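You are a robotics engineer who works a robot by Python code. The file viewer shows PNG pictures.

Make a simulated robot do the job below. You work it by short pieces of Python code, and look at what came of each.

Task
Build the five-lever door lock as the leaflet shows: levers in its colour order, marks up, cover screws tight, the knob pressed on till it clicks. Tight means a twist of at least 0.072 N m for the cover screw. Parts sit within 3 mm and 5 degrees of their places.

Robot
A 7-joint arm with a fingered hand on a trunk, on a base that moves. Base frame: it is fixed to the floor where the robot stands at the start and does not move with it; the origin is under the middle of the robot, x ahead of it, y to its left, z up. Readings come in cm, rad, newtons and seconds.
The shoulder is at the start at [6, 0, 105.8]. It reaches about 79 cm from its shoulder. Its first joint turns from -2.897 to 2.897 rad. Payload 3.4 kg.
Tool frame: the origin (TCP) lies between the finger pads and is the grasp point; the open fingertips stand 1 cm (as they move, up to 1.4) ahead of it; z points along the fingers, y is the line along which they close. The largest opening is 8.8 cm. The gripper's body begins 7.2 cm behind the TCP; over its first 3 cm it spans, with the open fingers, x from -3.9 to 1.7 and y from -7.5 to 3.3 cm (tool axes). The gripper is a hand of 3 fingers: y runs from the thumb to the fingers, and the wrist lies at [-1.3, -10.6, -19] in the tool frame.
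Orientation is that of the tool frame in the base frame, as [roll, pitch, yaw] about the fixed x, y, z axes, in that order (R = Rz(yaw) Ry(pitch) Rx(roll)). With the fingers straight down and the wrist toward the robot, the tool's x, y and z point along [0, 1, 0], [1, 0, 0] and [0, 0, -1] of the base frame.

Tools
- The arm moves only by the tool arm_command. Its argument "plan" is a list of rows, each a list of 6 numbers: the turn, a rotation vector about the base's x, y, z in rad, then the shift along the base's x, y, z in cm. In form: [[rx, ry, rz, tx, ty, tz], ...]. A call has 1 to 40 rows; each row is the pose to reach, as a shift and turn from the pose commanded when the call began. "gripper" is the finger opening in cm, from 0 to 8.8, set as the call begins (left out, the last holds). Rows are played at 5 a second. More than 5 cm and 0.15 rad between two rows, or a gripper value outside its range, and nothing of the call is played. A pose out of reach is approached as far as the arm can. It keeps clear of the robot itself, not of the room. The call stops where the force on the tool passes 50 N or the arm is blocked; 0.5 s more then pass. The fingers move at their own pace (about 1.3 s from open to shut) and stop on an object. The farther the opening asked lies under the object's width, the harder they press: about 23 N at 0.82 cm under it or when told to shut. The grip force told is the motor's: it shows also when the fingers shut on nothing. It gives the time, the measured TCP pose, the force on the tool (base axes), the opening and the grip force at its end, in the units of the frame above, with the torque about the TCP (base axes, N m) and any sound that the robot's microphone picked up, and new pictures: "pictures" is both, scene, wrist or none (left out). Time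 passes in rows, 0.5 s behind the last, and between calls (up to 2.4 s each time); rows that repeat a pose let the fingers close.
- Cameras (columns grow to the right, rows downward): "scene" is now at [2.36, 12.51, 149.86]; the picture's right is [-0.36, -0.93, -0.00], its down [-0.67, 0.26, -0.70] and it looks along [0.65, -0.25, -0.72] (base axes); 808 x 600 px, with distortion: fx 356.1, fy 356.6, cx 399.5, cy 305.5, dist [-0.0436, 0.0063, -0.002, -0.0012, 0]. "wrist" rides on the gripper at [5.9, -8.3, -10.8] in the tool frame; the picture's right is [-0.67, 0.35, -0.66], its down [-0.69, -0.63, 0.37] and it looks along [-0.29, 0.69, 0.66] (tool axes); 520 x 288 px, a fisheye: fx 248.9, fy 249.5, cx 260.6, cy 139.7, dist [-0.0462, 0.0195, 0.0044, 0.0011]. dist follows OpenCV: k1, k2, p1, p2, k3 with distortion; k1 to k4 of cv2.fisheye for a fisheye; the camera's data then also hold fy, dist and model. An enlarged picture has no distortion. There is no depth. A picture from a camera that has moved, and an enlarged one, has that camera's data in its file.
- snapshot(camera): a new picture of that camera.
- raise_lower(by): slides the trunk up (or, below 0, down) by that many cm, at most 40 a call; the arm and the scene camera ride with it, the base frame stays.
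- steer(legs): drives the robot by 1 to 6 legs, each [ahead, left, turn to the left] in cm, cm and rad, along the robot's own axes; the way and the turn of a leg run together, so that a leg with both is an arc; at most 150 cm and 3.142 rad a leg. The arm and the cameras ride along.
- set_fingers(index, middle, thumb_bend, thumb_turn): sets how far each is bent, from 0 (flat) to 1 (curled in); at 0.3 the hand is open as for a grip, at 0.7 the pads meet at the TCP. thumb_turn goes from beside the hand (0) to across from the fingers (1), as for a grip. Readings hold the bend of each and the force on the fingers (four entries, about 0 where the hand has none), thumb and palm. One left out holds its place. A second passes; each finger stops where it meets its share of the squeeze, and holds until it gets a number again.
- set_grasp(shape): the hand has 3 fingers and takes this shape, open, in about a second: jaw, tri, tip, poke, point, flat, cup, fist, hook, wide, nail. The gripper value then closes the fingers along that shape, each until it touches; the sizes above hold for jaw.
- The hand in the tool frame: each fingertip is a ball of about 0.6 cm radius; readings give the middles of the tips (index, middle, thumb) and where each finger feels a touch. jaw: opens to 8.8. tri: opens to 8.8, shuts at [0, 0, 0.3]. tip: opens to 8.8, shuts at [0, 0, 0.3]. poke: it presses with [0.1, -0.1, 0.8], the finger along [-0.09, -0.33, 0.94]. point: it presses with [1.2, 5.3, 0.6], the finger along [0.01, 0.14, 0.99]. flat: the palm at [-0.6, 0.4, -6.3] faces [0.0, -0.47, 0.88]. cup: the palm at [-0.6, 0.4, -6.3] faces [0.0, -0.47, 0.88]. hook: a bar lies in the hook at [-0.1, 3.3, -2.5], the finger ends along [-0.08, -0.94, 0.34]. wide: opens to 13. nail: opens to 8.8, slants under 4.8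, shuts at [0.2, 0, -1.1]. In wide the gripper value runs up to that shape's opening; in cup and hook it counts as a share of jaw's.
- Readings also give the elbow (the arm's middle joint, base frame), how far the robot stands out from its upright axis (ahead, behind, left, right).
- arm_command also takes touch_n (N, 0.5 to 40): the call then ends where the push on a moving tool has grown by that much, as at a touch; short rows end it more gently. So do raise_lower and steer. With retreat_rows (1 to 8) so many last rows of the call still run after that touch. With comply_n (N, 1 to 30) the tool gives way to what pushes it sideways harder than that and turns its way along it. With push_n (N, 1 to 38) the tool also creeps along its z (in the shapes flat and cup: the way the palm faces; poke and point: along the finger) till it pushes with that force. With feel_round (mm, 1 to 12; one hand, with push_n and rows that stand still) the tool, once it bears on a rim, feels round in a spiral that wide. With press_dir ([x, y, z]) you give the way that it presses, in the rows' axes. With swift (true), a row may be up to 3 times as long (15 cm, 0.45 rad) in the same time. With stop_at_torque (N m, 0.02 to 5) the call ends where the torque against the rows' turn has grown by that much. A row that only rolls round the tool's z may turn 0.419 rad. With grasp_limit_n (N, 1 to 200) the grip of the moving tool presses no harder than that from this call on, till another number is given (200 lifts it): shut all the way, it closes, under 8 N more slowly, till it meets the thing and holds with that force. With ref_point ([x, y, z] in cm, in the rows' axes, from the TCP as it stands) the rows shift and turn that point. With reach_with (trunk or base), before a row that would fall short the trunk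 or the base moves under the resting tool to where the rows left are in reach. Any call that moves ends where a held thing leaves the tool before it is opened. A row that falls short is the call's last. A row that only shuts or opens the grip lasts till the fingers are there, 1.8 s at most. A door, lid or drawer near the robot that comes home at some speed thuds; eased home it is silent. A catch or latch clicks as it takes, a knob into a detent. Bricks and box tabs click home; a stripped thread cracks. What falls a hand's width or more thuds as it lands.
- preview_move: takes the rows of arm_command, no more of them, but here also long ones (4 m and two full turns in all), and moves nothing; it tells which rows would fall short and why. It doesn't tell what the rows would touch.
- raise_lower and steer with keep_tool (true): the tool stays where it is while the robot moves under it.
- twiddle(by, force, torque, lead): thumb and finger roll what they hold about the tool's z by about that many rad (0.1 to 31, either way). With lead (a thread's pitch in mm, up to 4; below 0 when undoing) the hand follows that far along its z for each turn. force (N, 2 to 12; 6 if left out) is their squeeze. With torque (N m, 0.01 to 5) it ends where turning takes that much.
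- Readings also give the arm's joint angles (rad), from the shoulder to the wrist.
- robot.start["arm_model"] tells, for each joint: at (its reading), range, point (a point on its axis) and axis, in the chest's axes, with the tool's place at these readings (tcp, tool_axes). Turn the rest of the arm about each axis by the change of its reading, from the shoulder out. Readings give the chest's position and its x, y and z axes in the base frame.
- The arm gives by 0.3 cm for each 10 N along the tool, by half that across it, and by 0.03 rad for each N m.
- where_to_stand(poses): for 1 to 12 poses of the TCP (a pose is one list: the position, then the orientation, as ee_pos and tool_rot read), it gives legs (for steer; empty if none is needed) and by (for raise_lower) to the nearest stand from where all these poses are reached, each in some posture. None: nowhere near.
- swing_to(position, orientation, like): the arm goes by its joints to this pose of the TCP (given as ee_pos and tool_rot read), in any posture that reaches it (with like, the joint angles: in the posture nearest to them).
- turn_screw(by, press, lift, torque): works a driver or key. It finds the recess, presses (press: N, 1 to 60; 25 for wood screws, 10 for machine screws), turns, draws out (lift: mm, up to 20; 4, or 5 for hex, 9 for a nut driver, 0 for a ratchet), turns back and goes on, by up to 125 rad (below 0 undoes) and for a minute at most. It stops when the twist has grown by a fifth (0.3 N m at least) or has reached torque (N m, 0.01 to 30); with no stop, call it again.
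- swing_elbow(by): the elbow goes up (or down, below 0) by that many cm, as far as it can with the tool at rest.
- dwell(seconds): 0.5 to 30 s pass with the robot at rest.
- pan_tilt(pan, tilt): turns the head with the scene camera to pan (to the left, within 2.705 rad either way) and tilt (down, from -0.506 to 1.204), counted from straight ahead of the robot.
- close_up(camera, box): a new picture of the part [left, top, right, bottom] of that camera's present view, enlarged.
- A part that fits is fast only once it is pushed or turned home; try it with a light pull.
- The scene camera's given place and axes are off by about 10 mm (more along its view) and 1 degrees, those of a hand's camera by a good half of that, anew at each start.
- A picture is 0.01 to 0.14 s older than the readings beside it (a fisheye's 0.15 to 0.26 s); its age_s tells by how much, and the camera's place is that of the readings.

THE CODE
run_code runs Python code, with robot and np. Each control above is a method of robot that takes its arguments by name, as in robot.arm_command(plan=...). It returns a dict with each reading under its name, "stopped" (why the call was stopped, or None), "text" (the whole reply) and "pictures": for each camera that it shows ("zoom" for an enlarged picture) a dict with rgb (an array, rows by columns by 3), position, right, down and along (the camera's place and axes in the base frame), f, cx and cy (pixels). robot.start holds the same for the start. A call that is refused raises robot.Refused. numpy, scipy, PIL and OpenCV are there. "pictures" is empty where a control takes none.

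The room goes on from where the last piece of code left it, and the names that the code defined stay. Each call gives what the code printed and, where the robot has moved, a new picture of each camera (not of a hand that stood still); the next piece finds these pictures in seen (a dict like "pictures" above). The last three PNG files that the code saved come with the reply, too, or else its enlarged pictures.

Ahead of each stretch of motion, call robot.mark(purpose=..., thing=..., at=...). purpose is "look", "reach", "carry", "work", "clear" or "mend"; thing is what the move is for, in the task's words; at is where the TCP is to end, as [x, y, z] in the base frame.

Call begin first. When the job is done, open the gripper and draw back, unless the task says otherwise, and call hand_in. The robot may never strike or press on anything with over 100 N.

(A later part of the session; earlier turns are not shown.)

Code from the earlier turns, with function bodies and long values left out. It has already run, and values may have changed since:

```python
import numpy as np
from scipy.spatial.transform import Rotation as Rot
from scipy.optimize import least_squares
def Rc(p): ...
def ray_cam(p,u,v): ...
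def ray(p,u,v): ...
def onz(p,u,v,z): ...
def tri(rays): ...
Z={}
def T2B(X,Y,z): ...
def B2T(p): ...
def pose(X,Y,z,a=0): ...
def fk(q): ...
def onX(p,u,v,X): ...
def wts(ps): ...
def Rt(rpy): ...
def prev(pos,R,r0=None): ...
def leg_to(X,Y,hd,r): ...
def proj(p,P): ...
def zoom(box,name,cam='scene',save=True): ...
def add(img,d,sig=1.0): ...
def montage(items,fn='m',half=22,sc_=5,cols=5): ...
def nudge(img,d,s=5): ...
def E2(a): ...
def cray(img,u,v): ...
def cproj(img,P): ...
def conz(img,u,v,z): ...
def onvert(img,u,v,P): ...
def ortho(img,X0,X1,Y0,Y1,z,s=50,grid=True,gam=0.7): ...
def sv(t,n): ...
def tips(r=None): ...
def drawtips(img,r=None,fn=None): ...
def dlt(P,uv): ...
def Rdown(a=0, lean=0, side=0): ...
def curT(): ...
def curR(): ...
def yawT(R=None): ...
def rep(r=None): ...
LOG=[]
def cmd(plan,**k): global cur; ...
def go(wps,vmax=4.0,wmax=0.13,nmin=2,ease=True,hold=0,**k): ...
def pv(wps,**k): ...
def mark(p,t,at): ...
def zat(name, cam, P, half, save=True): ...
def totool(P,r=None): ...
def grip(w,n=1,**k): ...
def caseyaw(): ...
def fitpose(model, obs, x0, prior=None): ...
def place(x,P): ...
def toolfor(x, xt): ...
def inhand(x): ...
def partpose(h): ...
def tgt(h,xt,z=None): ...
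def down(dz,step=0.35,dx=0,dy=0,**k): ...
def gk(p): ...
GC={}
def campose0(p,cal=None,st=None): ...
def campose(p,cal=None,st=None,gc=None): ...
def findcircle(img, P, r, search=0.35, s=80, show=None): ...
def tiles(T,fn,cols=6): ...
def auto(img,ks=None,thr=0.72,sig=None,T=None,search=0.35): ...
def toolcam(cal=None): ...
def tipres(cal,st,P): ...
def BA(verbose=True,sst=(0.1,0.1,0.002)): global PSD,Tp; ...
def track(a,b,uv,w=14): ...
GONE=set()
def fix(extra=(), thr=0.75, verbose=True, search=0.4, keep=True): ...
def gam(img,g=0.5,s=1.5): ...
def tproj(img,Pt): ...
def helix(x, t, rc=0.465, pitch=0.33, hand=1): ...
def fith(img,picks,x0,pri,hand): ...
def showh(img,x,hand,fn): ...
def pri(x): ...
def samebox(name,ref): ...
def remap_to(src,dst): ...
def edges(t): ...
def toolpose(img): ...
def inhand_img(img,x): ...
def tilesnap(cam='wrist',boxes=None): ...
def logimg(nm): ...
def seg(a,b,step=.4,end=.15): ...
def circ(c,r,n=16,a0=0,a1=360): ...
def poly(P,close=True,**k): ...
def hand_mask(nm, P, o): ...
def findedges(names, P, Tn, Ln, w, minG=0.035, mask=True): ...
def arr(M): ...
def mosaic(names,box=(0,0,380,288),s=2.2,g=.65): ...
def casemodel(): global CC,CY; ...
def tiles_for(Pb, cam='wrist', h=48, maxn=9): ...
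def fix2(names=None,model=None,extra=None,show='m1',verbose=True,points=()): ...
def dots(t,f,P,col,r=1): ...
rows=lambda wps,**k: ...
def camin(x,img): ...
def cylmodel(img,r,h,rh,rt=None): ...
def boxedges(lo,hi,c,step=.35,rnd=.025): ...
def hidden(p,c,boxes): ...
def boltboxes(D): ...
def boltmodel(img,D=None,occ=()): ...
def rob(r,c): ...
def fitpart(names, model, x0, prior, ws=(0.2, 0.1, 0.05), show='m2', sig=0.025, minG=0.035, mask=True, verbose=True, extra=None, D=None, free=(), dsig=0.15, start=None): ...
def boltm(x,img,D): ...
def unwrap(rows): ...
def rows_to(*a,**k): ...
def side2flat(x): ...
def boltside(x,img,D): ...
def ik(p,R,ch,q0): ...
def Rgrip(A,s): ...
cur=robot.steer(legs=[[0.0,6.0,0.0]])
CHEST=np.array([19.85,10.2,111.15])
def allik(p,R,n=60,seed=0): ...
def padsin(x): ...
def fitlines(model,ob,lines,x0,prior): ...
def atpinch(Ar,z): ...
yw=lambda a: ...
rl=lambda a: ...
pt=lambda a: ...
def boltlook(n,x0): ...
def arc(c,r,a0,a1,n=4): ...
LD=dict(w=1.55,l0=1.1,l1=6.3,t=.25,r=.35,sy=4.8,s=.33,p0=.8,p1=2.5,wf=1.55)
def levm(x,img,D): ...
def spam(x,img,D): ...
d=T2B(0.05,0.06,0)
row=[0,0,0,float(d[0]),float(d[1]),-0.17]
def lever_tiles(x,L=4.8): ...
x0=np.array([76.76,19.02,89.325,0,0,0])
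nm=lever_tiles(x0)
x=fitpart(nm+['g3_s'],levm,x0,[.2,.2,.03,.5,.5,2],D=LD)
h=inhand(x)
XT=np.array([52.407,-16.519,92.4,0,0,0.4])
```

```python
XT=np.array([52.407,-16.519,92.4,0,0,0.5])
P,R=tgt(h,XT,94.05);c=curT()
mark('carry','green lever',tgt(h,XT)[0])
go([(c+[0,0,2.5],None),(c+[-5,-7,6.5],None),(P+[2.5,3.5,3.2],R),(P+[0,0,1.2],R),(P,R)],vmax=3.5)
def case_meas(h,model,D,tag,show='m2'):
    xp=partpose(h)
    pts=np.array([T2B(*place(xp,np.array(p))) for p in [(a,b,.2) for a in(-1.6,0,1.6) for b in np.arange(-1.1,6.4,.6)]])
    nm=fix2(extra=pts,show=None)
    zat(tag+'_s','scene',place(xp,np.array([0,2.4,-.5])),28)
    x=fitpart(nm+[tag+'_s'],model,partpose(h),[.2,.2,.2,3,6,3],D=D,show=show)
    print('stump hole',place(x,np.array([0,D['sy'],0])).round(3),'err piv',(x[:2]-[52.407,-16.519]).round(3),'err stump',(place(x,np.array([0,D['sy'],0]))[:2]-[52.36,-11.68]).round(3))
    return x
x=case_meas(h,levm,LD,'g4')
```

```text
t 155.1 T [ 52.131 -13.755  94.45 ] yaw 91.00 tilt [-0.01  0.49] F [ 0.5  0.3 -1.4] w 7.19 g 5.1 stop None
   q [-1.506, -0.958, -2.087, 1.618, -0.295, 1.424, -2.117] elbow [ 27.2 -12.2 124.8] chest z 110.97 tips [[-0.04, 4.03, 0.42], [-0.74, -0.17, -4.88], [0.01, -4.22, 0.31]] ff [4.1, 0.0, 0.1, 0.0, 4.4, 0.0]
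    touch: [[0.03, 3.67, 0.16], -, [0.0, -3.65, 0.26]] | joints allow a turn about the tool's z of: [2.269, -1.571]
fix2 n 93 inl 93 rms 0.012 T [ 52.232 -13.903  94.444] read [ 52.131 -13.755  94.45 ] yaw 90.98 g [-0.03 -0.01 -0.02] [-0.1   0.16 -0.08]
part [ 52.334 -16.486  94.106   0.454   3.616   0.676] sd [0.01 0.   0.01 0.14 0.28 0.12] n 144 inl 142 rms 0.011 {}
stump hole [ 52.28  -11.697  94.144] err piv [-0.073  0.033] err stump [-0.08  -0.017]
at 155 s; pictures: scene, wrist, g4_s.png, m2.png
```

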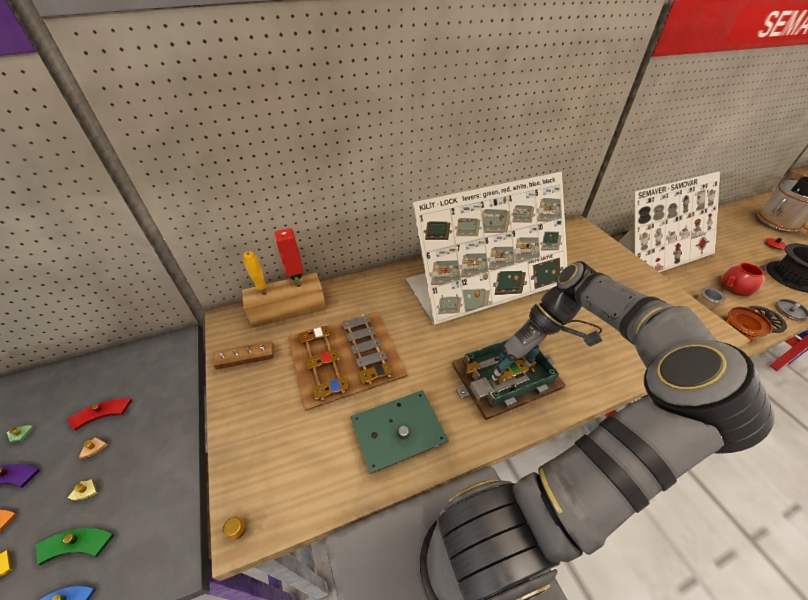

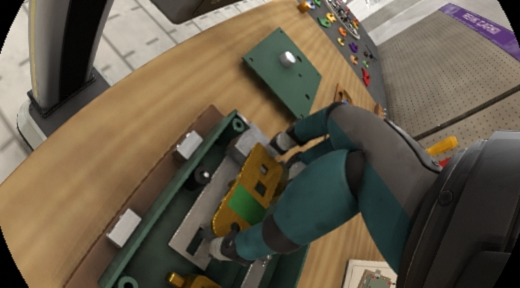

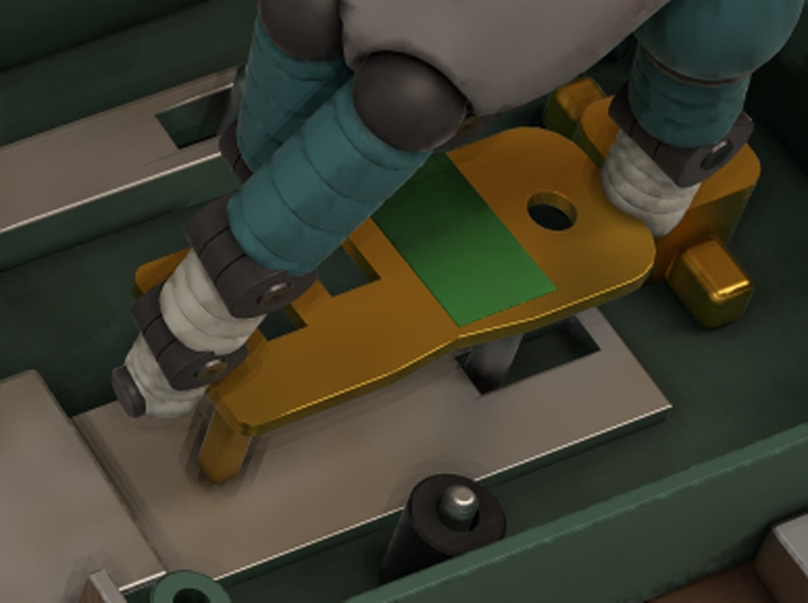

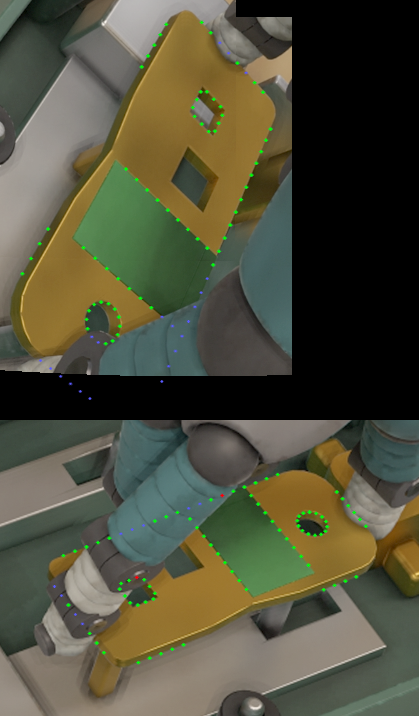

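```python
h=inhand(x)
down(1.7,step=0.3,dx=0.08,dy=-0.01,touch_n=2.0)
x=case_meas(h,levm,LD,'g5')
print(B2T(tips()[0]),B2T(tips()[2]))
```

```text
t 156.8 T [ 52.409 -13.924  93.51 ] yaw 90.95 tilt [-0.01  0.49] F [-0.5 -0.   0. ] w 7.23 g 5.2 stop stopped in row 6: the force on the tool changed by as much as was asked; the commanded pose now lies on the row's line, as far along as the tool got
   q [-1.531, -0.965, -2.117, 1.609, -0.29, 1.407, -2.129] elbow [ 27.8 -12.5 124.5] chest z 110.93 tips [[-0.04, 4.03, 0.42], [-0.74, -0.17, -4.88], [0.01, -4.22, 0.31]] ff [4.4, 0.0, 0.1, 0.0, 4.6, 0.1]
    touch: [[-0.02, 3.63, 0.1], -, [0.02, -3.74, -0.01]] | joints allow a turn about the tool's z of: [6.283, -1.571] | stopped in row 6: the force on the tool changed by as much as was asked; the commanded pose now lies on the row's line, as far along as the tool got
fix2 n 97 inl 97 rms 0.011 T [ 52.467 -13.999  93.444] read [ 52.409 -13.924  93.51 ] yaw 90.96 g [-0.05 -0.   -0.09] [-0.11 -0.11 -0.14]
part [ 52.478 -16.608  93.357  -1.917  12.766  -0.758] sd [0.01 0.   0.01 0.17 0.38 0.18] n 107 inl 100 rms 0.019 {}
stump hole [ 52.506 -11.821  93.201] err piv [ 0.071 -0.089] err stump [ 0.146 -0.141]
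[52.439 -9.966 93.058] [ 52.528 -18.216  93.099]
at 157 s; pictures: scene, wrist, g5_s.png, m2.png
```

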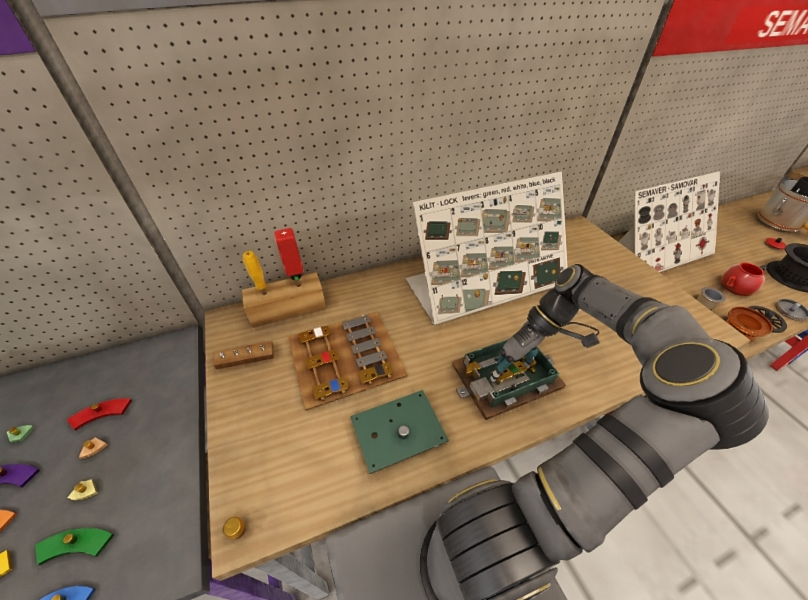

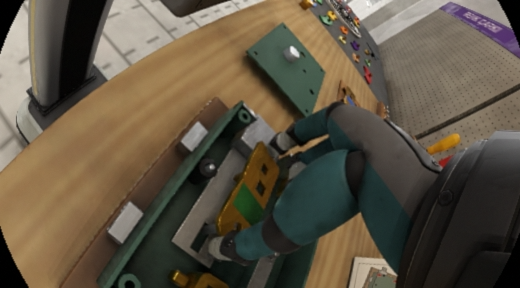

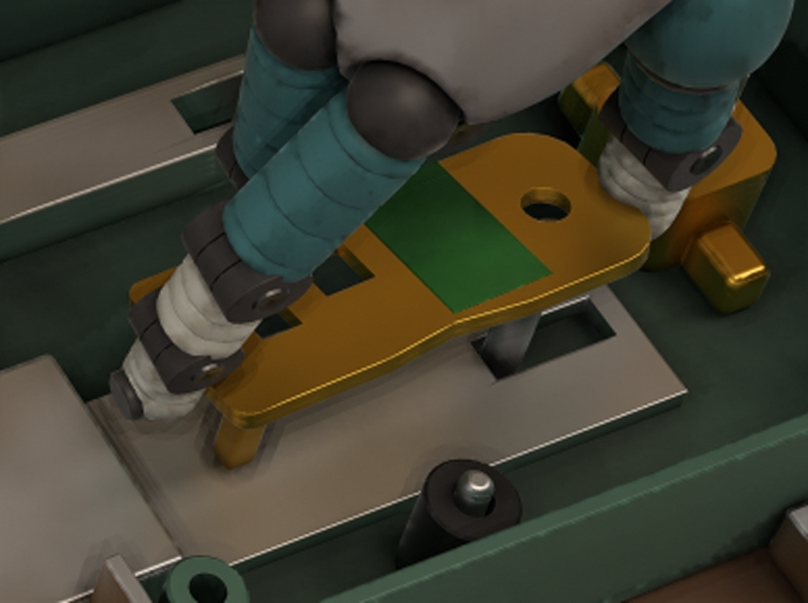

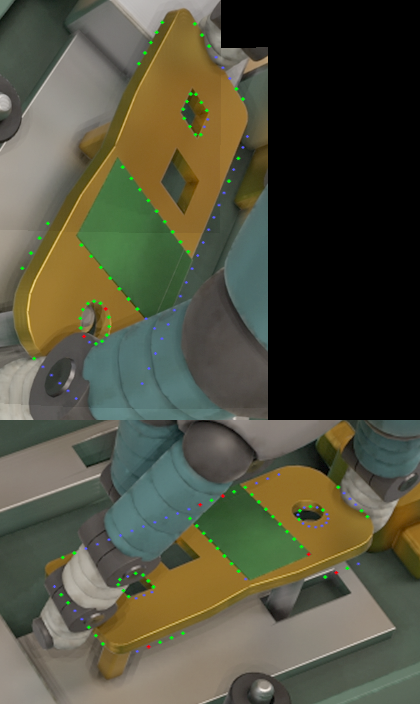

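```python
def last_tiles():
    k=[n for n in Z if n not in('_v',) and Z[n].get('cam')=='wrist' and gk(Z[n])==gk(Z['_v'])]
    return k
nm=last_tiles();print(nm)
x=fitpart(nm+['g5_s'],levm,x,[.3,.3,.3,5,15,5],D=LD,ws=(.25,.2,.1,.05),start=x+[0,0,0.05,0,4,0])
print(place(x,np.array([0,4.79,0])))
zoom([185,205,260,280],'g5_wz','wrist')
```

```text
['t140_0', 't140_1', 't140_2', 't140_3', 't140_4']
part [ 52.63  -16.608  93.346  -1.826  16.548   1.338] sd [0.01 0.   0.01 0.17 0.3  0.19] n 134 inl 118 rms 0.019 {}
[ 52.474 -11.822  93.2  ]
at 157 s; pictures: m2.png, g5_wz.png
```

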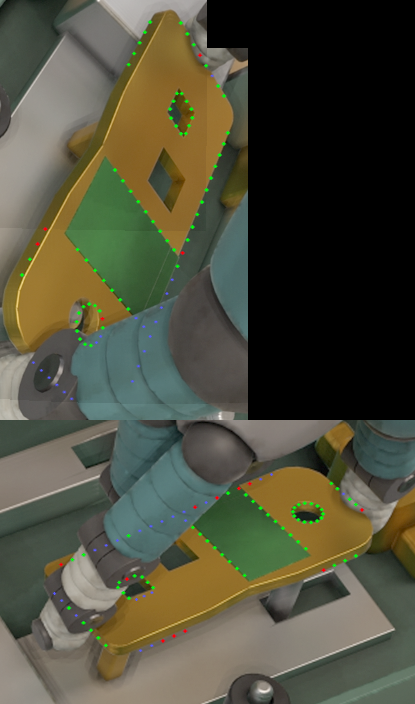

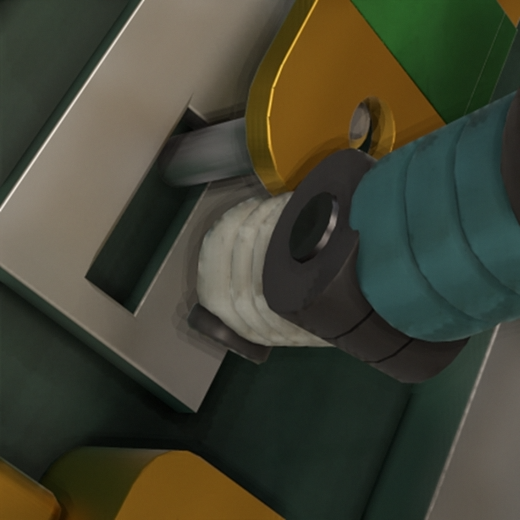

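```python
def remeas(x,model,D,tag,prior=(.3,.3,.3,5,15,5)):
    pts=np.array([T2B(*place(x,np.array(p))) for p in [(a,b,.2) for a in(-1.6,0,1.6) for b in np.arange(-1.1,6.4,.6)]])
    nm=fix2(extra=pts,show=None)
    zat(tag+'_s','scene',place(x,np.array([0,2.4,-.5])),28)
    x=fitpart(nm+[tag+'_s'],model,x,list(prior),D=D,ws=(.3,.2,.1,.05))
    print('stump hole',place(x,np.array([0,D['sy'],0])).round(3),'err piv',(x[:2]-[52.407,-16.519]).round(3),'err stump',(place(x,np.array([0,D['sy'],0]))[:2]-[52.36,-11.68]).round(3))
    return x
x=remeas(x,levm,LD,'g6')
zoom([190,120,310,280],'g6_wz','wrist')
```

```text
fix2 n 96 inl 96 rms 0.011 T [ 52.467 -13.999  93.442] read [ 52.409 -13.924  93.51 ] yaw 90.96 g [-0.05  0.   -0.09] [-0.1  -0.11 -0.14]
part [ 52.647 -16.601  93.338  -1.954  16.18    1.377] sd [0.01 0.   0.01 0.18 0.3  0.19] n 133 inl 119 rms 0.020 {}
stump hole [ 52.486 -11.816  93.181] err piv [ 0.24  -0.082] err stump [ 0.126 -0.136]
at 157 s; pictures: g6_s.png, m2.png, g6_wz.png
```

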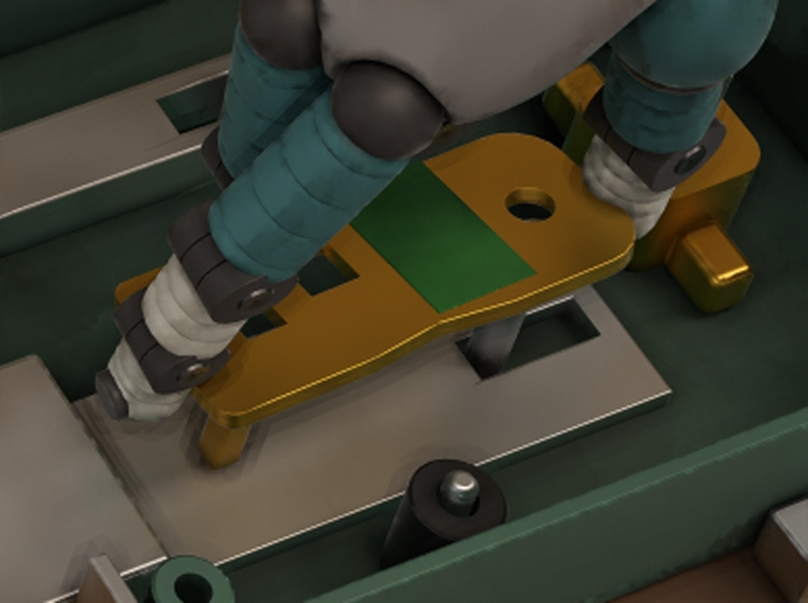

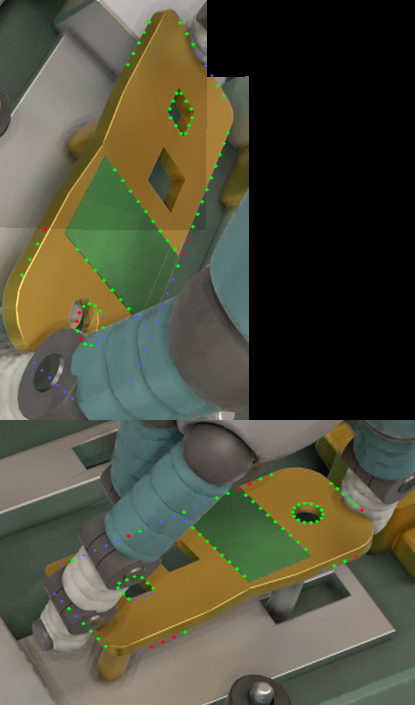

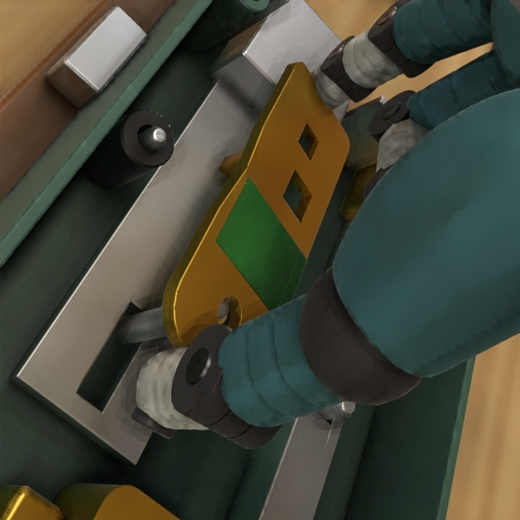

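```python
nm=last_tiles();nm=[n for n in nm if n.startswith('t%d'%max(int(k[1:].split('_')[0]) for k in nm if k[0]=='t' and k[1].isdigit()))];print(nm)
import io,contextlib
res=[]
for roll in(12,16,20,24):
    for dx in(-.12,0):
        for dz in(-.05,.1):
            st=x+[dx,0,dz,0,0,0];st[4]=roll;st[5]=0
            b=io.StringIO()
            with contextlib.redirect_stdout(b):
                y=fitpart(nm+['g6_s'],levm,x,[.3,.3,.3,5,15,5],D=LD,ws=(.15,.1,.05),start=st,show=None)
            s=b.getvalue();print(roll,dx,dz,s[:75],s[s.find(' n '):-4]);res.append((int(s.split('inl ')[1].split()[0]),y))
res.sort(key=lambda r:-r[0]);y=fitpart(nm+['g6_s'],levm,x,[.3,.3,.3,5,15,5],D=LD,ws=(.08,.05),start=res[0][1])
```

```text
['t141_0', 't141_1', 't141_2', 't141_3']
12 -0.12 -0.05 part [ 52.484 -16.604  93.362  -1.919  15.853  -0.268] sd [0.01 0.   0.01 0  n 133 inl 119 rms 0.014
12 -0.12 0.1 part [ 52.515 -16.605  93.353  -1.84   15.749   0.093] sd [0.01 0.   0.01 0  n 126 inl 112 rms 0.013
12 0 -0.05 part [ 52.647 -16.602  93.342  -2.006  15.924   1.341] sd [0.01 0.   0.01 0  n 134 inl 116 rms 0.020
12 0 0.1 part [ 52.678 -16.604  93.311  -2.088  15.378  -0.701] sd [0.01 0.   0.01 0  n 123 inl 110 rms 0.015
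16 -0.12 -0.05 part [ 52.482 -16.604  93.361  -1.89   15.909  -0.26 ] sd [0.01 0.   0.01 0  n 132 inl 120 rms 0.014
16 -0.12 0.1 part [ 52.635 -16.604  93.331  -1.653  16.623   1.379] sd [0.01 0.   0.01 0  n 137 inl 117 rms 0.020
16 0 -0.05 part [ 52.647 -16.604  93.327  -1.631  16.851   1.442] sd [0.01 0.   0.01 0  n 136 inl 120 rms 0.020
16 0 0.1 part [ 52.679 -16.605  93.32   -2.117  16.137  -0.317] sd [0.01 0.   0.01 0  n 121 inl 108 rms 0.017
20 -0.12 -0.05 part [ 52.483 -16.604  93.362  -1.918  15.878  -0.295] sd [0.01 0.   0.01 0  n 131 inl 119 rms 0.014
20 -0.12 0.1 part [ 52.612 -16.604  93.342  -2.244  19.155  -0.215] sd [0.01 0.   0.01 0  n 122 inl 111 rms 0.020
20 0 -0.05 part [ 52.613 -16.603  93.36   -2.694  19.041  -0.455] sd [0.01 0.01 0.01 0  n 119 inl 106 rms 0.019
20 0 0.1 part [ 52.657 -16.609  93.323  -1.851  19.623   0.436] sd [0.01 0.01 0.01 0  n 123 inl 106 rms 0.019
24 -0.12 -0.05 part [ 52.49  -16.589  93.438  -3.629  22.509  -1.856] sd [0.01 0.01 0.01 0  n 112 inl 89 rms 0.021
24 -0.12 0.1 part [ 52.608 -16.599  93.342  -2.164  19.482  -0.231] sd [0.01 0.   0.01 0  n 120 inl 109 rms 0.019
24 0 -0.05 part [ 52.614 -16.6    93.342  -2.188  19.42   -0.179] sd [0.01 0.   0.01 0  n 120 inl 108 rms 0.019
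24 0 0.1 part [ 52.656 -16.611  93.32   -1.76   19.955   0.409] sd [0.01 0.01 0.01 0  n 128 inl 100 rms 0.019
part [ 52.482 -16.604  93.362  -1.91   15.864  -0.261] sd [0.01 0.   0.01 0.16 0.24 0.18] n 131 inl 120 rms 0.014 {}
at 157 s; pictures: m2.png
```

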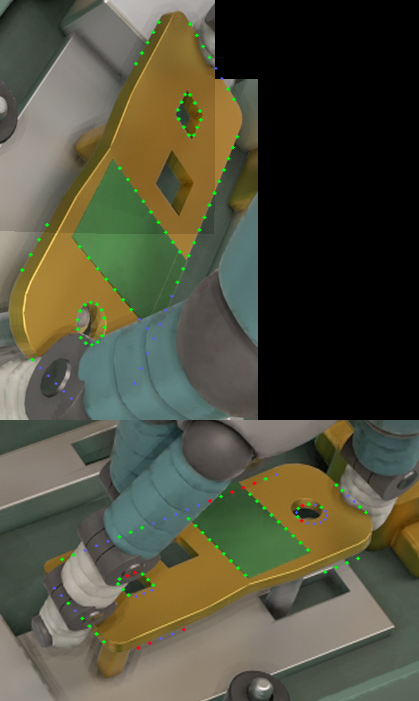

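```python
def fixs(name,show=None,verbose=True):
    M=sum(casemodel().values(),[]);P,Tn,Ln=arr(M);v=Z[name];o0,R0=campose0(v);g=GC.get(gk(v),np.zeros(6));GC[gk(v)]=g
    for w in(.25,.12,.07):
        E_=findedges([name],P,Tn,Ln,w);I=np.array([e[0] for e in E_]);D=np.array([ray_cam(Z[e[1]],e[2],e[3]) for e in E_])
        def res(g):
            o=o0+g[3:];R=Rot.from_rotvec(g[:3]).as_matrix()@R0;n=np.cross(D@R.T,Tn[I]);n/=np.linalg.norm(n,axis=1)[:,None]
            return np.r_[((P[I]-o)*n).sum(1)/.03,g[:3]/.0015,g[3:]/.1]
        r=least_squares(res,g,loss='cauchy',f_scale=1.2 if w<.2 else 2);g=r.x;GC[gk(v)]=g
    e=r.fun[:len(I)]*.03;ok=np.abs(e)<.04
    if verbose: print('fixs n',len(I),'inl',ok.sum(),'rms %.3f'%e[ok].std(),'g',(g[:3]*57.3).round(2),g[3:].round(2))
    if show:
        t,f=mosaic([name],(450,325,570,420),6);dots(t,f,P[I[ok]],(0,255,0));dots(t,f,P[I[~ok]],(255,0,0));sv(t,show)
zoom([450,325,570,420],'g6_c',save=False);fixs('g6_c','m1')
x=fitpart(nm+['g6_s'],levm,y,[.3,.3,.3,5,15,5],D=LD,ws=(.15,.08,.05))
print(place(x,np.array([0,4.79,0])))
```

```text
fixs n 193 inl 187 rms 0.010 g [ 0.    0.03 -0.02] [ 0.06 -0.   -0.  ]
part [ 52.484 -16.604  93.363  -1.904  15.681  -0.175] sd [0.01 0.   0.01 0.16 0.24 0.17] n 132 inl 120 rms 0.014 {}
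[ 52.455 -11.816  93.209]
at 157 s; pictures: m1.png, m2.png
```

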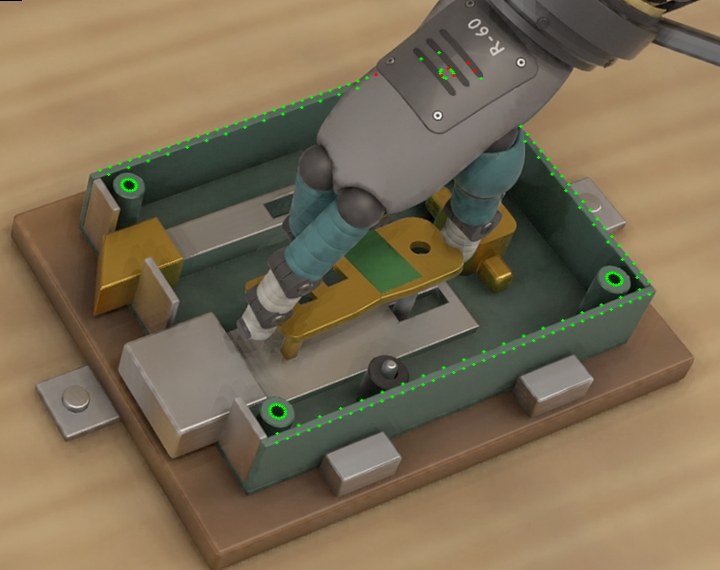

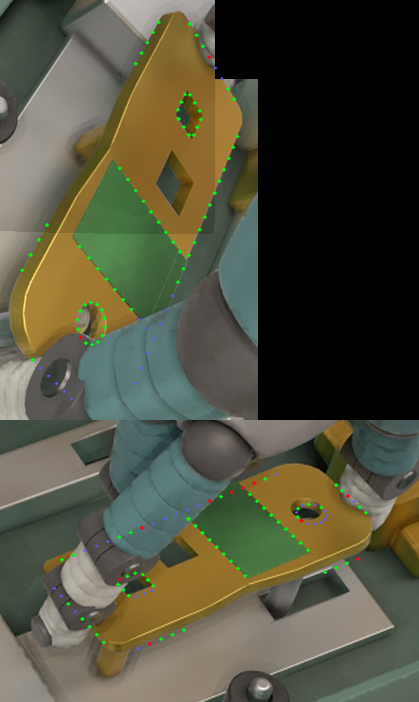

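```python
xs=fitpart(['g6_s'],levm,x+[0.1,0,0.1,0,0,0],[.15,.15,.15,3,6,3],D=LD,ws=(.2,.1,.05),show='m1')
xw=fitpart(nm,levm,x,[.3,.3,.3,5,15,5],D=LD,ws=(.15,.08,.05),show=None)
for cam in('scene','wrist'):
    s=robot.snapshot(camera=cam);p=s['pictures'][cam];print(cam,{k:v for k,v in p.items() if k!='rgb'});print(s['text'][:300])
print(Z['g6_s']['position'],Z['g6_c']['position'],Z['g5_s']['position'],Z['g4_s']['position'])
print(cur['text'])
```

```text
part [ 52.61  -16.523  93.455  -2.002  14.205   0.408] sd [0.05 0.07 0.11 0.3  0.37 0.24] n 73 inl 70 rms 0.013 {}
part [ 52.505 -16.59   93.324  -1.534  15.811   0.108] sd [0.04 0.05 0.08 0.4  0.35 0.33] n 71 inl 69 rms 0.011 {}
scene {'position': array([ 27.11,  16.65, 155.22]), 'right': array([-0.576, -0.817, -0.   ]), 'down': array([-0.586,  0.414, -0.697]), 'along': array([ 0.569, -0.401, -0.718]), 'f': 356.1, 'cx': 399.5, 'cy': 305.5, 'fy': 356.6, 'dist': array([-0.044,  0.006, -0.002, -0.001,  0.   ]), 'model': 'radial', 'age_s': 0.042}
taken
wrist {'position': array([ 40.13, -32.73, 104.27]), 'right': array([0.729, 0.187, 0.659]), 'down': array([ 0.532, -0.761, -0.372]), 'along': array([ 0.432,  0.621, -0.654]), 'f': 248.9, 'cx': 260.6, 'cy': 139.7, 'fy': 249.5, 'dist': array([-0.046,  0.019,  0.004,  0.001]), 'model': 'fisheye', 'age_s': 0.244}
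taken
[ 27.11  16.65 155.22] [ 27.11  16.65 155.22] [ 27.11  16.65 155.22] [ 27.11  16.65 155.25]
time_s: 156.8
ee_pos: [47.62, -25.94, 93.51]
tool_rot: [3.133, 0.0, 2.919]
ft_force: [-0.5, 0.1, 0.0]
wrist_torque: [0.01, 0.01, 0.01]
width: 7.23
grip_force: 5.2
shape: tip
bend: [0.38, 1.0, 0.37, 1.0]
finger forces: [4.4, 0.0, 0.1, 0.0, 4.6, 0.1]
fingertips: [[-0.04, 4.03, 0.42], [-0.74, -0.17, -4.88], [0.01, -4.22, 0.31]]
touch: [[-0.02, 3.63, 0.1], -, [0.02, -3.74, -0.01]]
joint angles: [-1.531, -0.965, -2.117, 1.609, -0.29, 1.407, -2.129]
elbow: [24.08, -18.77, 124.47]
joints allow a turn about the tool's z of: [6.283, -1.571]
trunk travel left (down, up): [-58.4, 0.6]
robot x, y, heading: [21.87, 5.24, -0.246]
stands out: [39.0, 27.3, 27.9, 40.6]
chest position: [21.69, 5.15, 110.93]
chest axes: [[0.9705, -0.2413, 0.0005], [0.2413, 0.9705, 0.0002], [-0.0005, -0.0001, 1.0]]
head pan, tilt: [-0.37, 0.801]
stopped in row 6: the force on the tool changed by as much as was asked; the commanded pose now lies on the row's line, as far along as the tool got
at 157 s; pictures: m1.png
```

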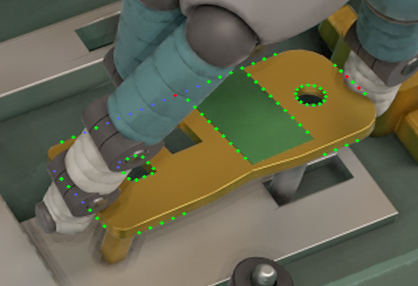

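```python
def settle(t=0.5):
    global cur
    cur=robot.dwell(seconds=t);LOG.append({a:b for a,b in cur.items() if a!='pictures'});rep()
def remeas(x,model,D,tag,prior=(.3,.3,.3,4,10,4),ws=(.25,.15,.08,.05),show='m2',save=True):
    pts=np.array([T2B(*place(x,np.array(p))) for p in [(a,b,.2) for a in(-1.6,0,1.6) for b in np.arange(-1.1,6.4,.6)]])
    nm=fix2(extra=pts,show=None)
    zoom([450,325,570,420],tag+'_c',save=save);fixs(tag+'_c')
    x=fitpart(nm+[tag+'_c'],model,x,list(prior),D=D,ws=ws,show=show)
    s=place(x,np.array([0,D['sy'],0]))
    print('stump hole',s.round(3),'err piv',(x[:2]-[52.407,-16.519]).round(3),'err stump',(s[:2]-[52.36,-11.68]).round(3))
    return x
settle()
x=remeas(x+[.05,.03,.05,0,0,0],levm,LD,'g7')
```

```text
t 157.3 T [ 52.394 -13.907  93.53 ] yaw 91.00 tilt [-0.01  0.49] F [-0.6  0.2 -1.1] w 7.24 g 5.0 stop None
   q [-1.531, -0.965, -2.117, 1.609, -0.29, 1.407, -2.129] elbow [ 28.  -12.  124.4] chest z 110.93 tips [[-0.04, 4.03, 0.42], [-0.74, -0.17, -4.88], [0.01, -4.22, 0.31]] ff [4.6, 0.0, 0.0, 0.0, 4.5, 0.0]
    mean force: [-0.16, -0.06, -0.35] | touch: [[-0.02, 3.66, 0.25], -, [0.04, -3.7, 0.06]]
fix2 n 97 inl 97 rms 0.011 T [ 52.482 -13.934  93.584] read [ 52.394 -13.907  93.53 ] yaw 90.98 g [-0.03 -0.01 -0.08] [-0.06 -0.07 -0.01]
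fixs n 192 inl 186 rms 0.010 g [ 0.    0.03 -0.02] [ 0.06 -0.01 -0.  ]
part [ 52.63  -16.505  93.437  -1.37   14.071   1.06 ] sd [0.01 0.   0.01 0.15 0.24 0.15] n 135 inl 132 rms 0.014 {}
stump hole [ 52.514 -11.718  93.326] err piv [0.223 0.014] err stump [ 0.154 -0.038]
at 157 s; pictures: scene, wrist, g7_c.png, m2.png
```

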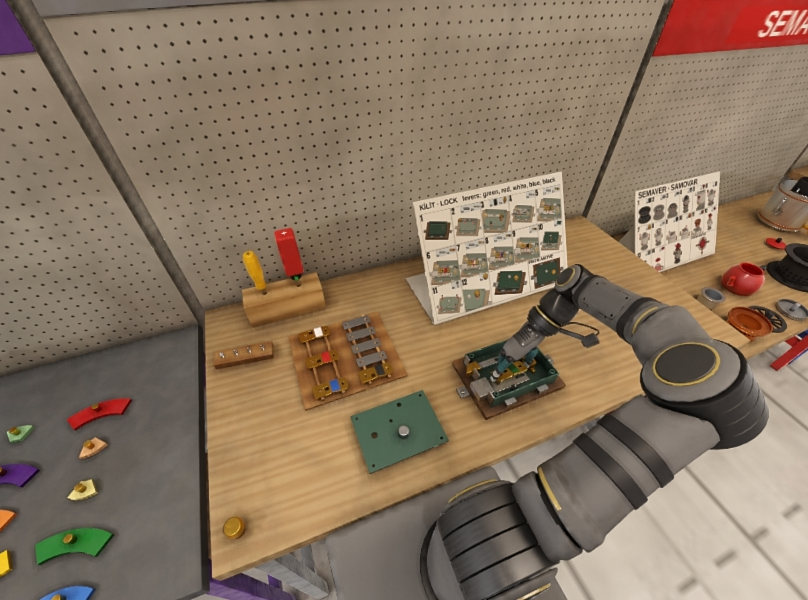

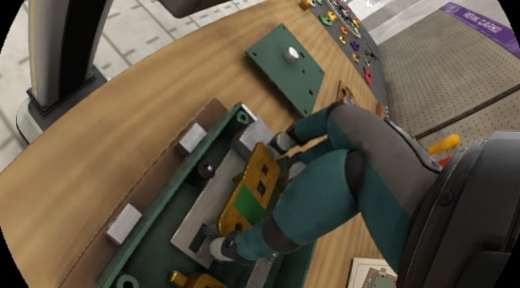

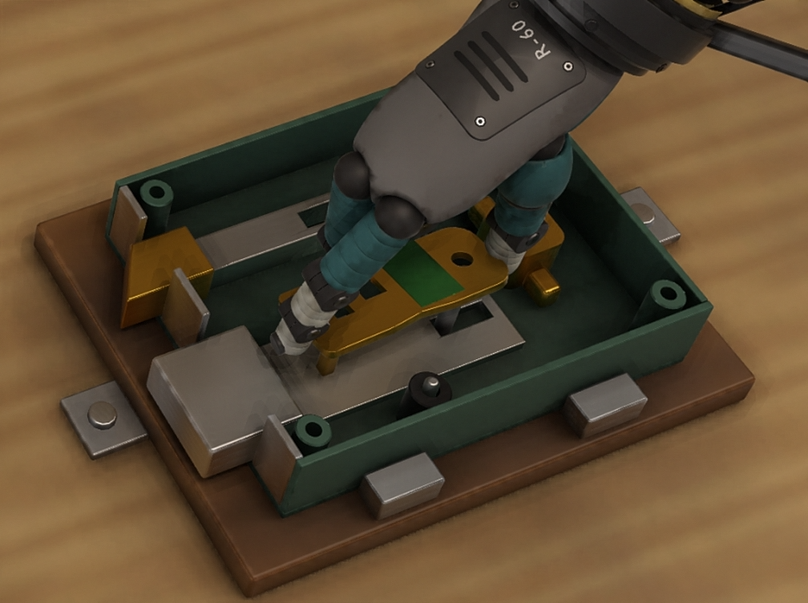

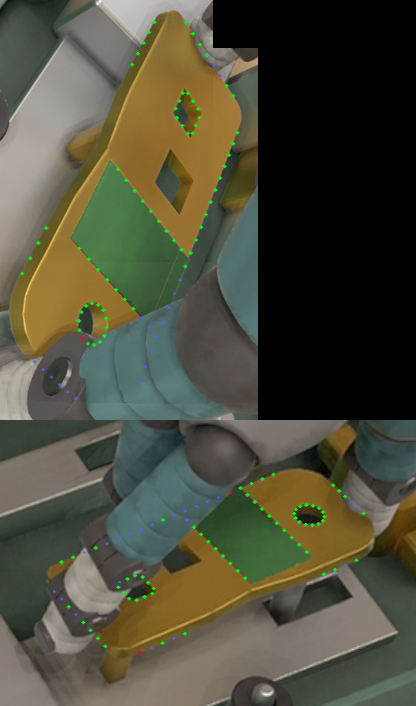

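```python
print(CHEST if 'CHEST' in globals() else None)
for L in LOG[-7:]:
    ch=np.array(L['chest position']);
    try:
        out=fk(np.array(L['joint angles']))
        p=out[0];ax=np.array(L['chest axes'])
        hd=L['robot x, y, heading'][2]
        print(L['time_s'],B2T(np.array(L['ee_pos'])).round(2),'fk',B2T(np.array([21.69,5.15,ch[2]])+E2(-0.2437)@p).round(3),B2T(np.array([21.69,5.15,111])+E2(-0.2437)@p).round(3)[2],ch,ax[0],ax[2],L['joint angles'])
    except Exception as e: print('err',e)
```

```text
[ 19.85  10.2  111.15]
143.4 [53.69 -7.22 94.95] fk [53.762 -7.354 95.021] 94.751 [ 21.89   5.09 111.27] [ 0.971 -0.241  0.   ] [-0.  0.  1.] [-1.773, -0.897, -2.147, 1.646, -0.304, 1.48, -1.806]
147.3 [76.6  21.57 92.56] fk [76.726 21.436 92.546] 92.266 [ 21.95   5.13 111.28] [ 0.971 -0.241 -0.   ] [0. 0. 1.] [-2.658, -1.199, -2.149, 1.121, -0.283, 1.075, -1.421]
149.1 [76.71 21.57 89.76] fk [76.691 21.54  89.734] 89.574 [ 21.82   5.19 111.16] [ 0.971 -0.241 -0.   ] [0. 0. 1.] [-2.677, -1.237, -2.194, 1.117, -0.264, 1.033, -1.461]
150.4 [76.81 21.69 89.5 ] fk [76.694 21.557 89.535] 89.375 [ 21.82   5.19 111.16] [ 0.971 -0.241 -0.   ] [0. 0. 1.] [-2.679, -1.241, -2.196, 1.115, -0.265, 1.031, -1.461]
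155.1 [ 52.13 -13.75  94.45] fk [ 52.221 -13.895  94.207] 94.237 [ 21.69   5.15 110.97] [ 0.971 -0.241  0.001] [-0.001 -0.     1.   ] [-1.506, -0.958, -2.087, 1.618, -0.295, 1.424, -2.117]
156.8 [ 52.41 -13.92  93.51] fk [ 52.513 -13.929  93.36 ] 93.43 [ 21.69   5.15 110.93] [ 0.971 -0.241  0.001] [-0.001 -0.     1.   ] [-1.531, -0.965, -2.117, 1.609, -0.29, 1.407, -2.129]
157.3 [ 52.39 -13.91  93.53] fk [ 52.513 -13.929  93.36 ] 93.43 [ 21.69   5.15 110.93] [ 0.971 -0.241  0.001] [-0.001 -0.     1.   ] [-1.531, -0.965, -2.117, 1.609, -0.29, 1.407, -2.129]
at 157 s; pictures: none, as the robot has not moved
```

```python
def fkT(L=None):
    L=L or cur;p,R,_=fk(np.array(L['joint angles']));return B2T(np.array([21.69,5.15,111.17])+E2(-0.2437)@p)
mark('mend','green lever',(52.35,-13.92,92.7))
xt=np.array([52.407,-16.519,93.56,-1.4,2.0,0.5])
P,R=toolfor(x,xt);print(P,fkT());f0=fkT();c0=curT()
go([(P,R)],wmax=0.07,hold=2)
print('fk',fkT()-f0,'wanted',P-c0)
x=remeas(xt,levm,LD,'g8')
```

```text
[ 52.256 -13.946  93.682] [ 52.513 -13.929  93.6  ]
t 158.5 T [ 52.241 -13.913  93.55 ] yaw 90.32 tilt [11.94  0.44] F [ 0.2  0.9 -0.5] w 7.24 g 5.2 stop None
   q [-1.342, -0.965, -2.021, 1.747, -0.264, 1.262, -2.276] elbow [ 24.2 -12.3 124.8] chest z 110.93 tips [[-0.04, 4.03, 0.42], [-0.74, -0.17, -4.88], [0.01, -4.22, 0.31]] ff [4.4, 0.1, 0.0, 0.0, 4.4, 0.1]
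    mean force: [0.24, 0.2, -0.67] | touch: [[0.1, 3.66, 0.2], -, [0.01, -3.67, 0.05]] | joints allow a turn about the tool's z of: [2.094, -1.571]
fk [-0.197 -0.004  0.038] wanted [-0.227 -0.013  0.098]
fix2 n 89 inl 89 rms 0.012 T [ 52.259 -13.959  93.705] read [ 52.241 -13.913  93.55 ] yaw 90.27 g [ 0.05 -0.02  0.03] [-0.14  0.03  0.1 ]
fixs n 206 inl 204 rms 0.007 g [ 0.    0.03 -0.03] [0.05 0.   0.  ]
part [ 52.431 -16.486  93.525  -1.279   1.79    0.241] sd [0.01 0.01 0.01 0.16 0.27 0.16] n 114 inl 105 rms 0.014 {}
stump hole [ 52.408 -11.697  93.418] err piv [0.024 0.033] err stump [ 0.048 -0.017]
at 159 s; pictures: scene, wrist, g8_c.png, m2.png
```

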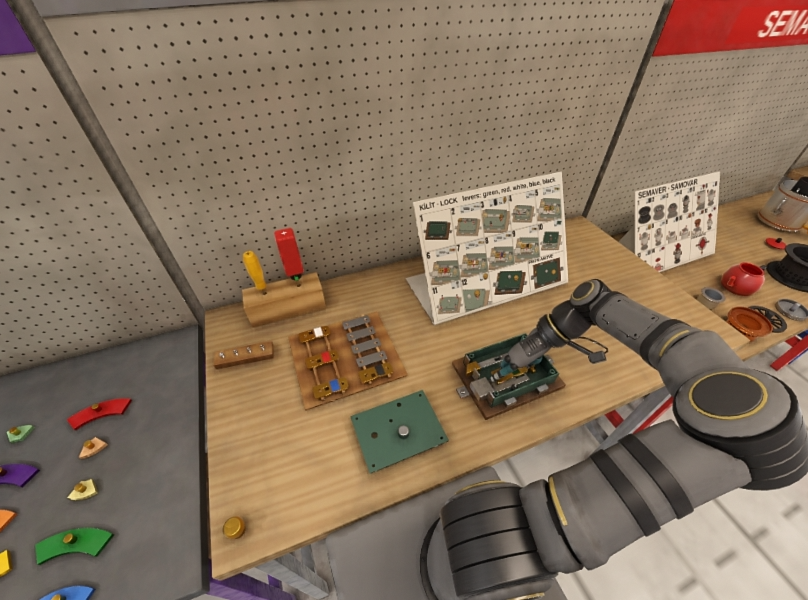

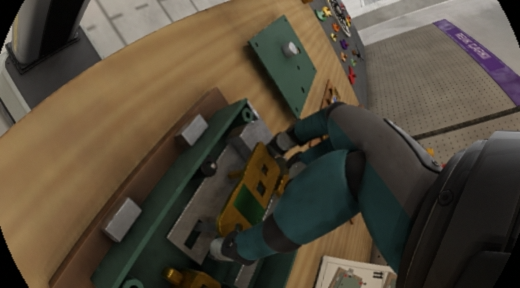

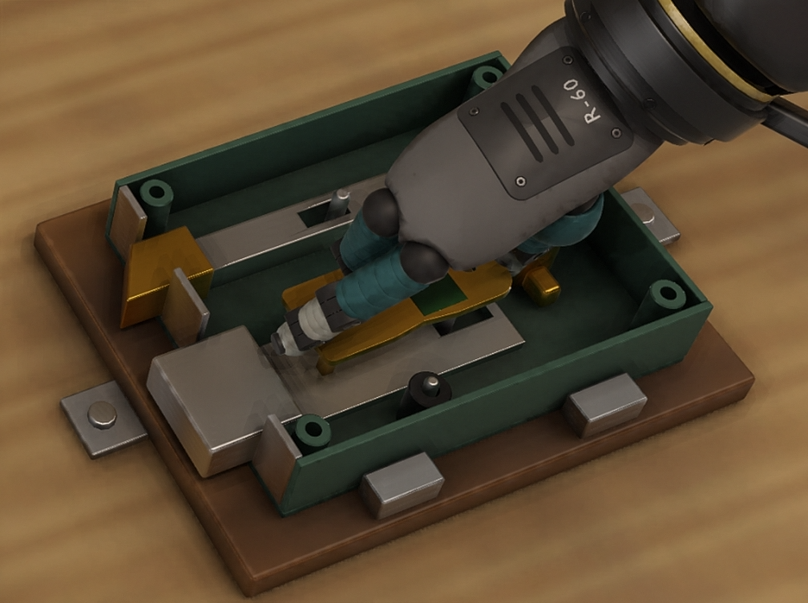

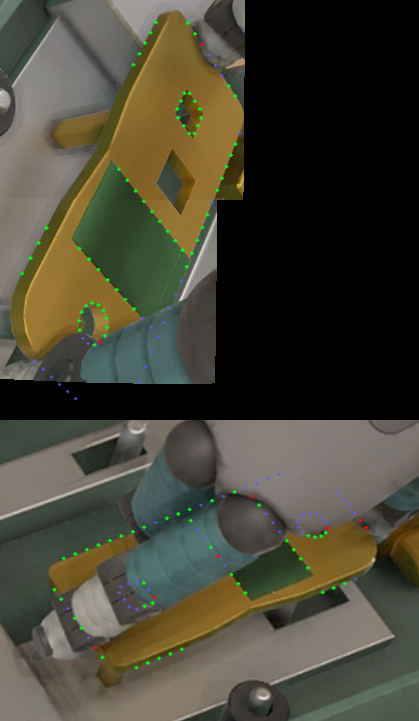

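```python
mark('carry','green lever',(52.25,-13.97,92.6))
f0=fkT();h=inhand(x)
down(0.6,step=0.12,dx=-0.02,dy=-0.02,touch_n=2.0)
print('fk',fkT()-f0)
x=remeas(x+[0,0,-.55,0,0,0],levm,LD,'g9',save=False)
```

```text
t 159.9 T [ 52.265 -13.969  92.93 ] yaw 90.32 tilt [11.83  0.44] F [-0.   0.5  0.1] w 7.24 g 5.1 stop None
   q [-1.346, -0.976, -2.03, 1.749, -0.272, 1.251, -2.278] elbow [ 23.8 -12.5 124.7] chest z 110.93 tips [[-0.04, 4.03, 0.42], [-0.74, -0.17, -4.88], [0.01, -4.22, 0.31]] ff [4.6, 0.0, 0.0, 0.0, 4.5, 0.1]
    touch: [[-0.03, 3.73, 0.23], -, [-0.06, -3.72, -0.02]] | joints allow a turn about the tool's z of: [2.094, -1.571]
fk [-0.016  0.023 -0.57 ]
fix2 n 65 inl 61 rms 0.011 T [ 52.308 -14.007  92.991] read [ 52.265 -13.969  92.93 ] yaw 90.35 g [ 0.01 -0.01  0.08] [-0.1   0.01 -0.03]
fixs n 202 inl 200 rms 0.007 g [ 0.01  0.03 -0.02] [ 0.06 -0.01  0.  ]
part [ 52.437 -16.575  92.872  -1.602   2.318   0.177] sd [0.01 0.01 0.01 0.16 0.26 0.16] n 116 inl 107 rms 0.014 {}
stump hole [ 52.417 -11.787  92.739] err piv [ 0.03  -0.056] err stump [ 0.057 -0.107]
at 160 s; pictures: scene, wrist, m2.png
```

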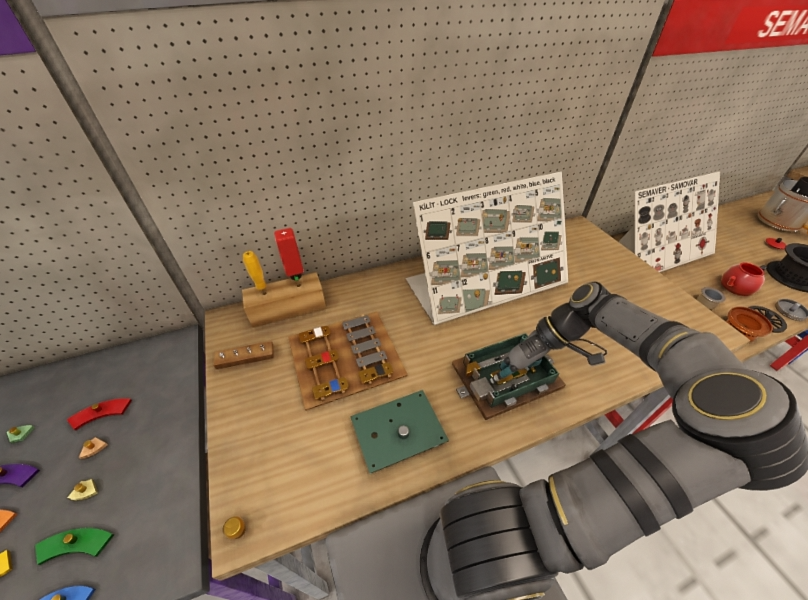

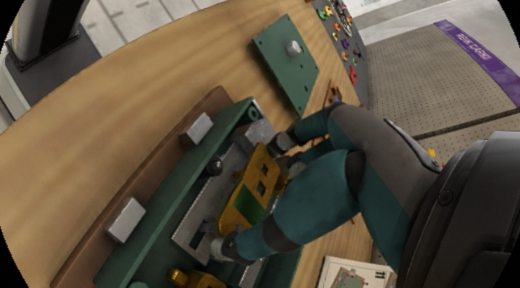

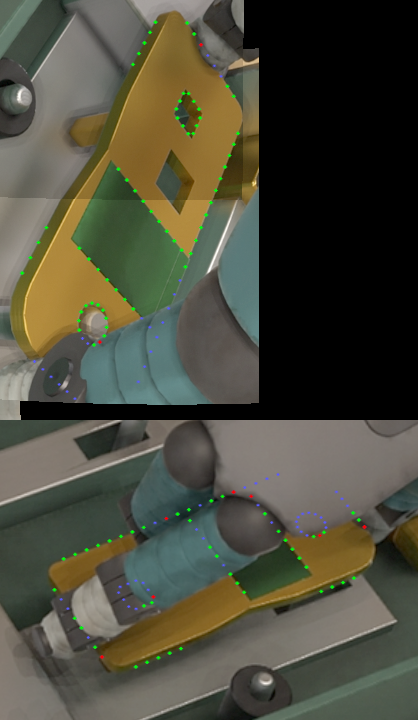

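```python
f0=fkT()
down(0.6,step=0.12,dx=-0.03,dy=0.08,touch_n=2.0)
print('fk',fkT()-f0)
x=remeas(x+[0,0.05,(fkT()-f0)[2],0,0,0],levm,LD,'g10',save=False)
zoom([215,130,305,220],'g10_w','wrist')
```

```text
t 161.7 T [ 52.23  -13.864  92.48 ] yaw 90.37 tilt [11.89  0.34] F [-0.1 -1.2 -1.2] w 7.24 g 4.9 stop stopped in row 5: the force on the tool changed by as much as was asked; the commanded pose now lies on the row's line, as far along as the tool got
   q [-1.347, -0.988, -2.037, 1.751, -0.279, 1.243, -2.279] elbow [ 23.7 -12.8 124.1] chest z 110.93 tips [[-0.04, 4.03, 0.42], [-0.74, -0.17, -4.88], [0.01, -4.22, 0.31]] ff [4.3, 0.1, 0.0, 0.0, 4.6, 0.0]
    touch: [[0.01, 3.71, 0.14], -, [-0.01, -3.64, -0.04]] | joints allow a turn about the tool's z of: [2.094, -1.571] | stopped in row 5: the force on the tool changed by as much as was asked; the commanded pose now lies on the row's line, as far along as the tool got
fk [-0.075  0.044 -0.515]
fix2 n 73 inl 73 rms 0.005 T [ 52.211 -13.831  92.488] read [ 52.23  -13.864  92.48 ] yaw 90.34 g [-0.02 -0.01  0.08] [-0.1   0.21  0.01]
fixs n 202 inl 201 rms 0.007 g [ 0.01  0.03 -0.02] [ 0.06 -0.01  0.  ]
part [ 52.385 -16.446  92.466  -1.964   4.601  -0.259] sd [0.01 0.01 0.01 0.19 0.28 0.2 ] n 110 inl 97 rms 0.019 {}
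stump hole [ 52.393 -11.658  92.302] err piv [-0.022  0.073] err stump [0.033 0.022]
at 162 s; pictures: scene, wrist, m2.png, g10_w.png
```

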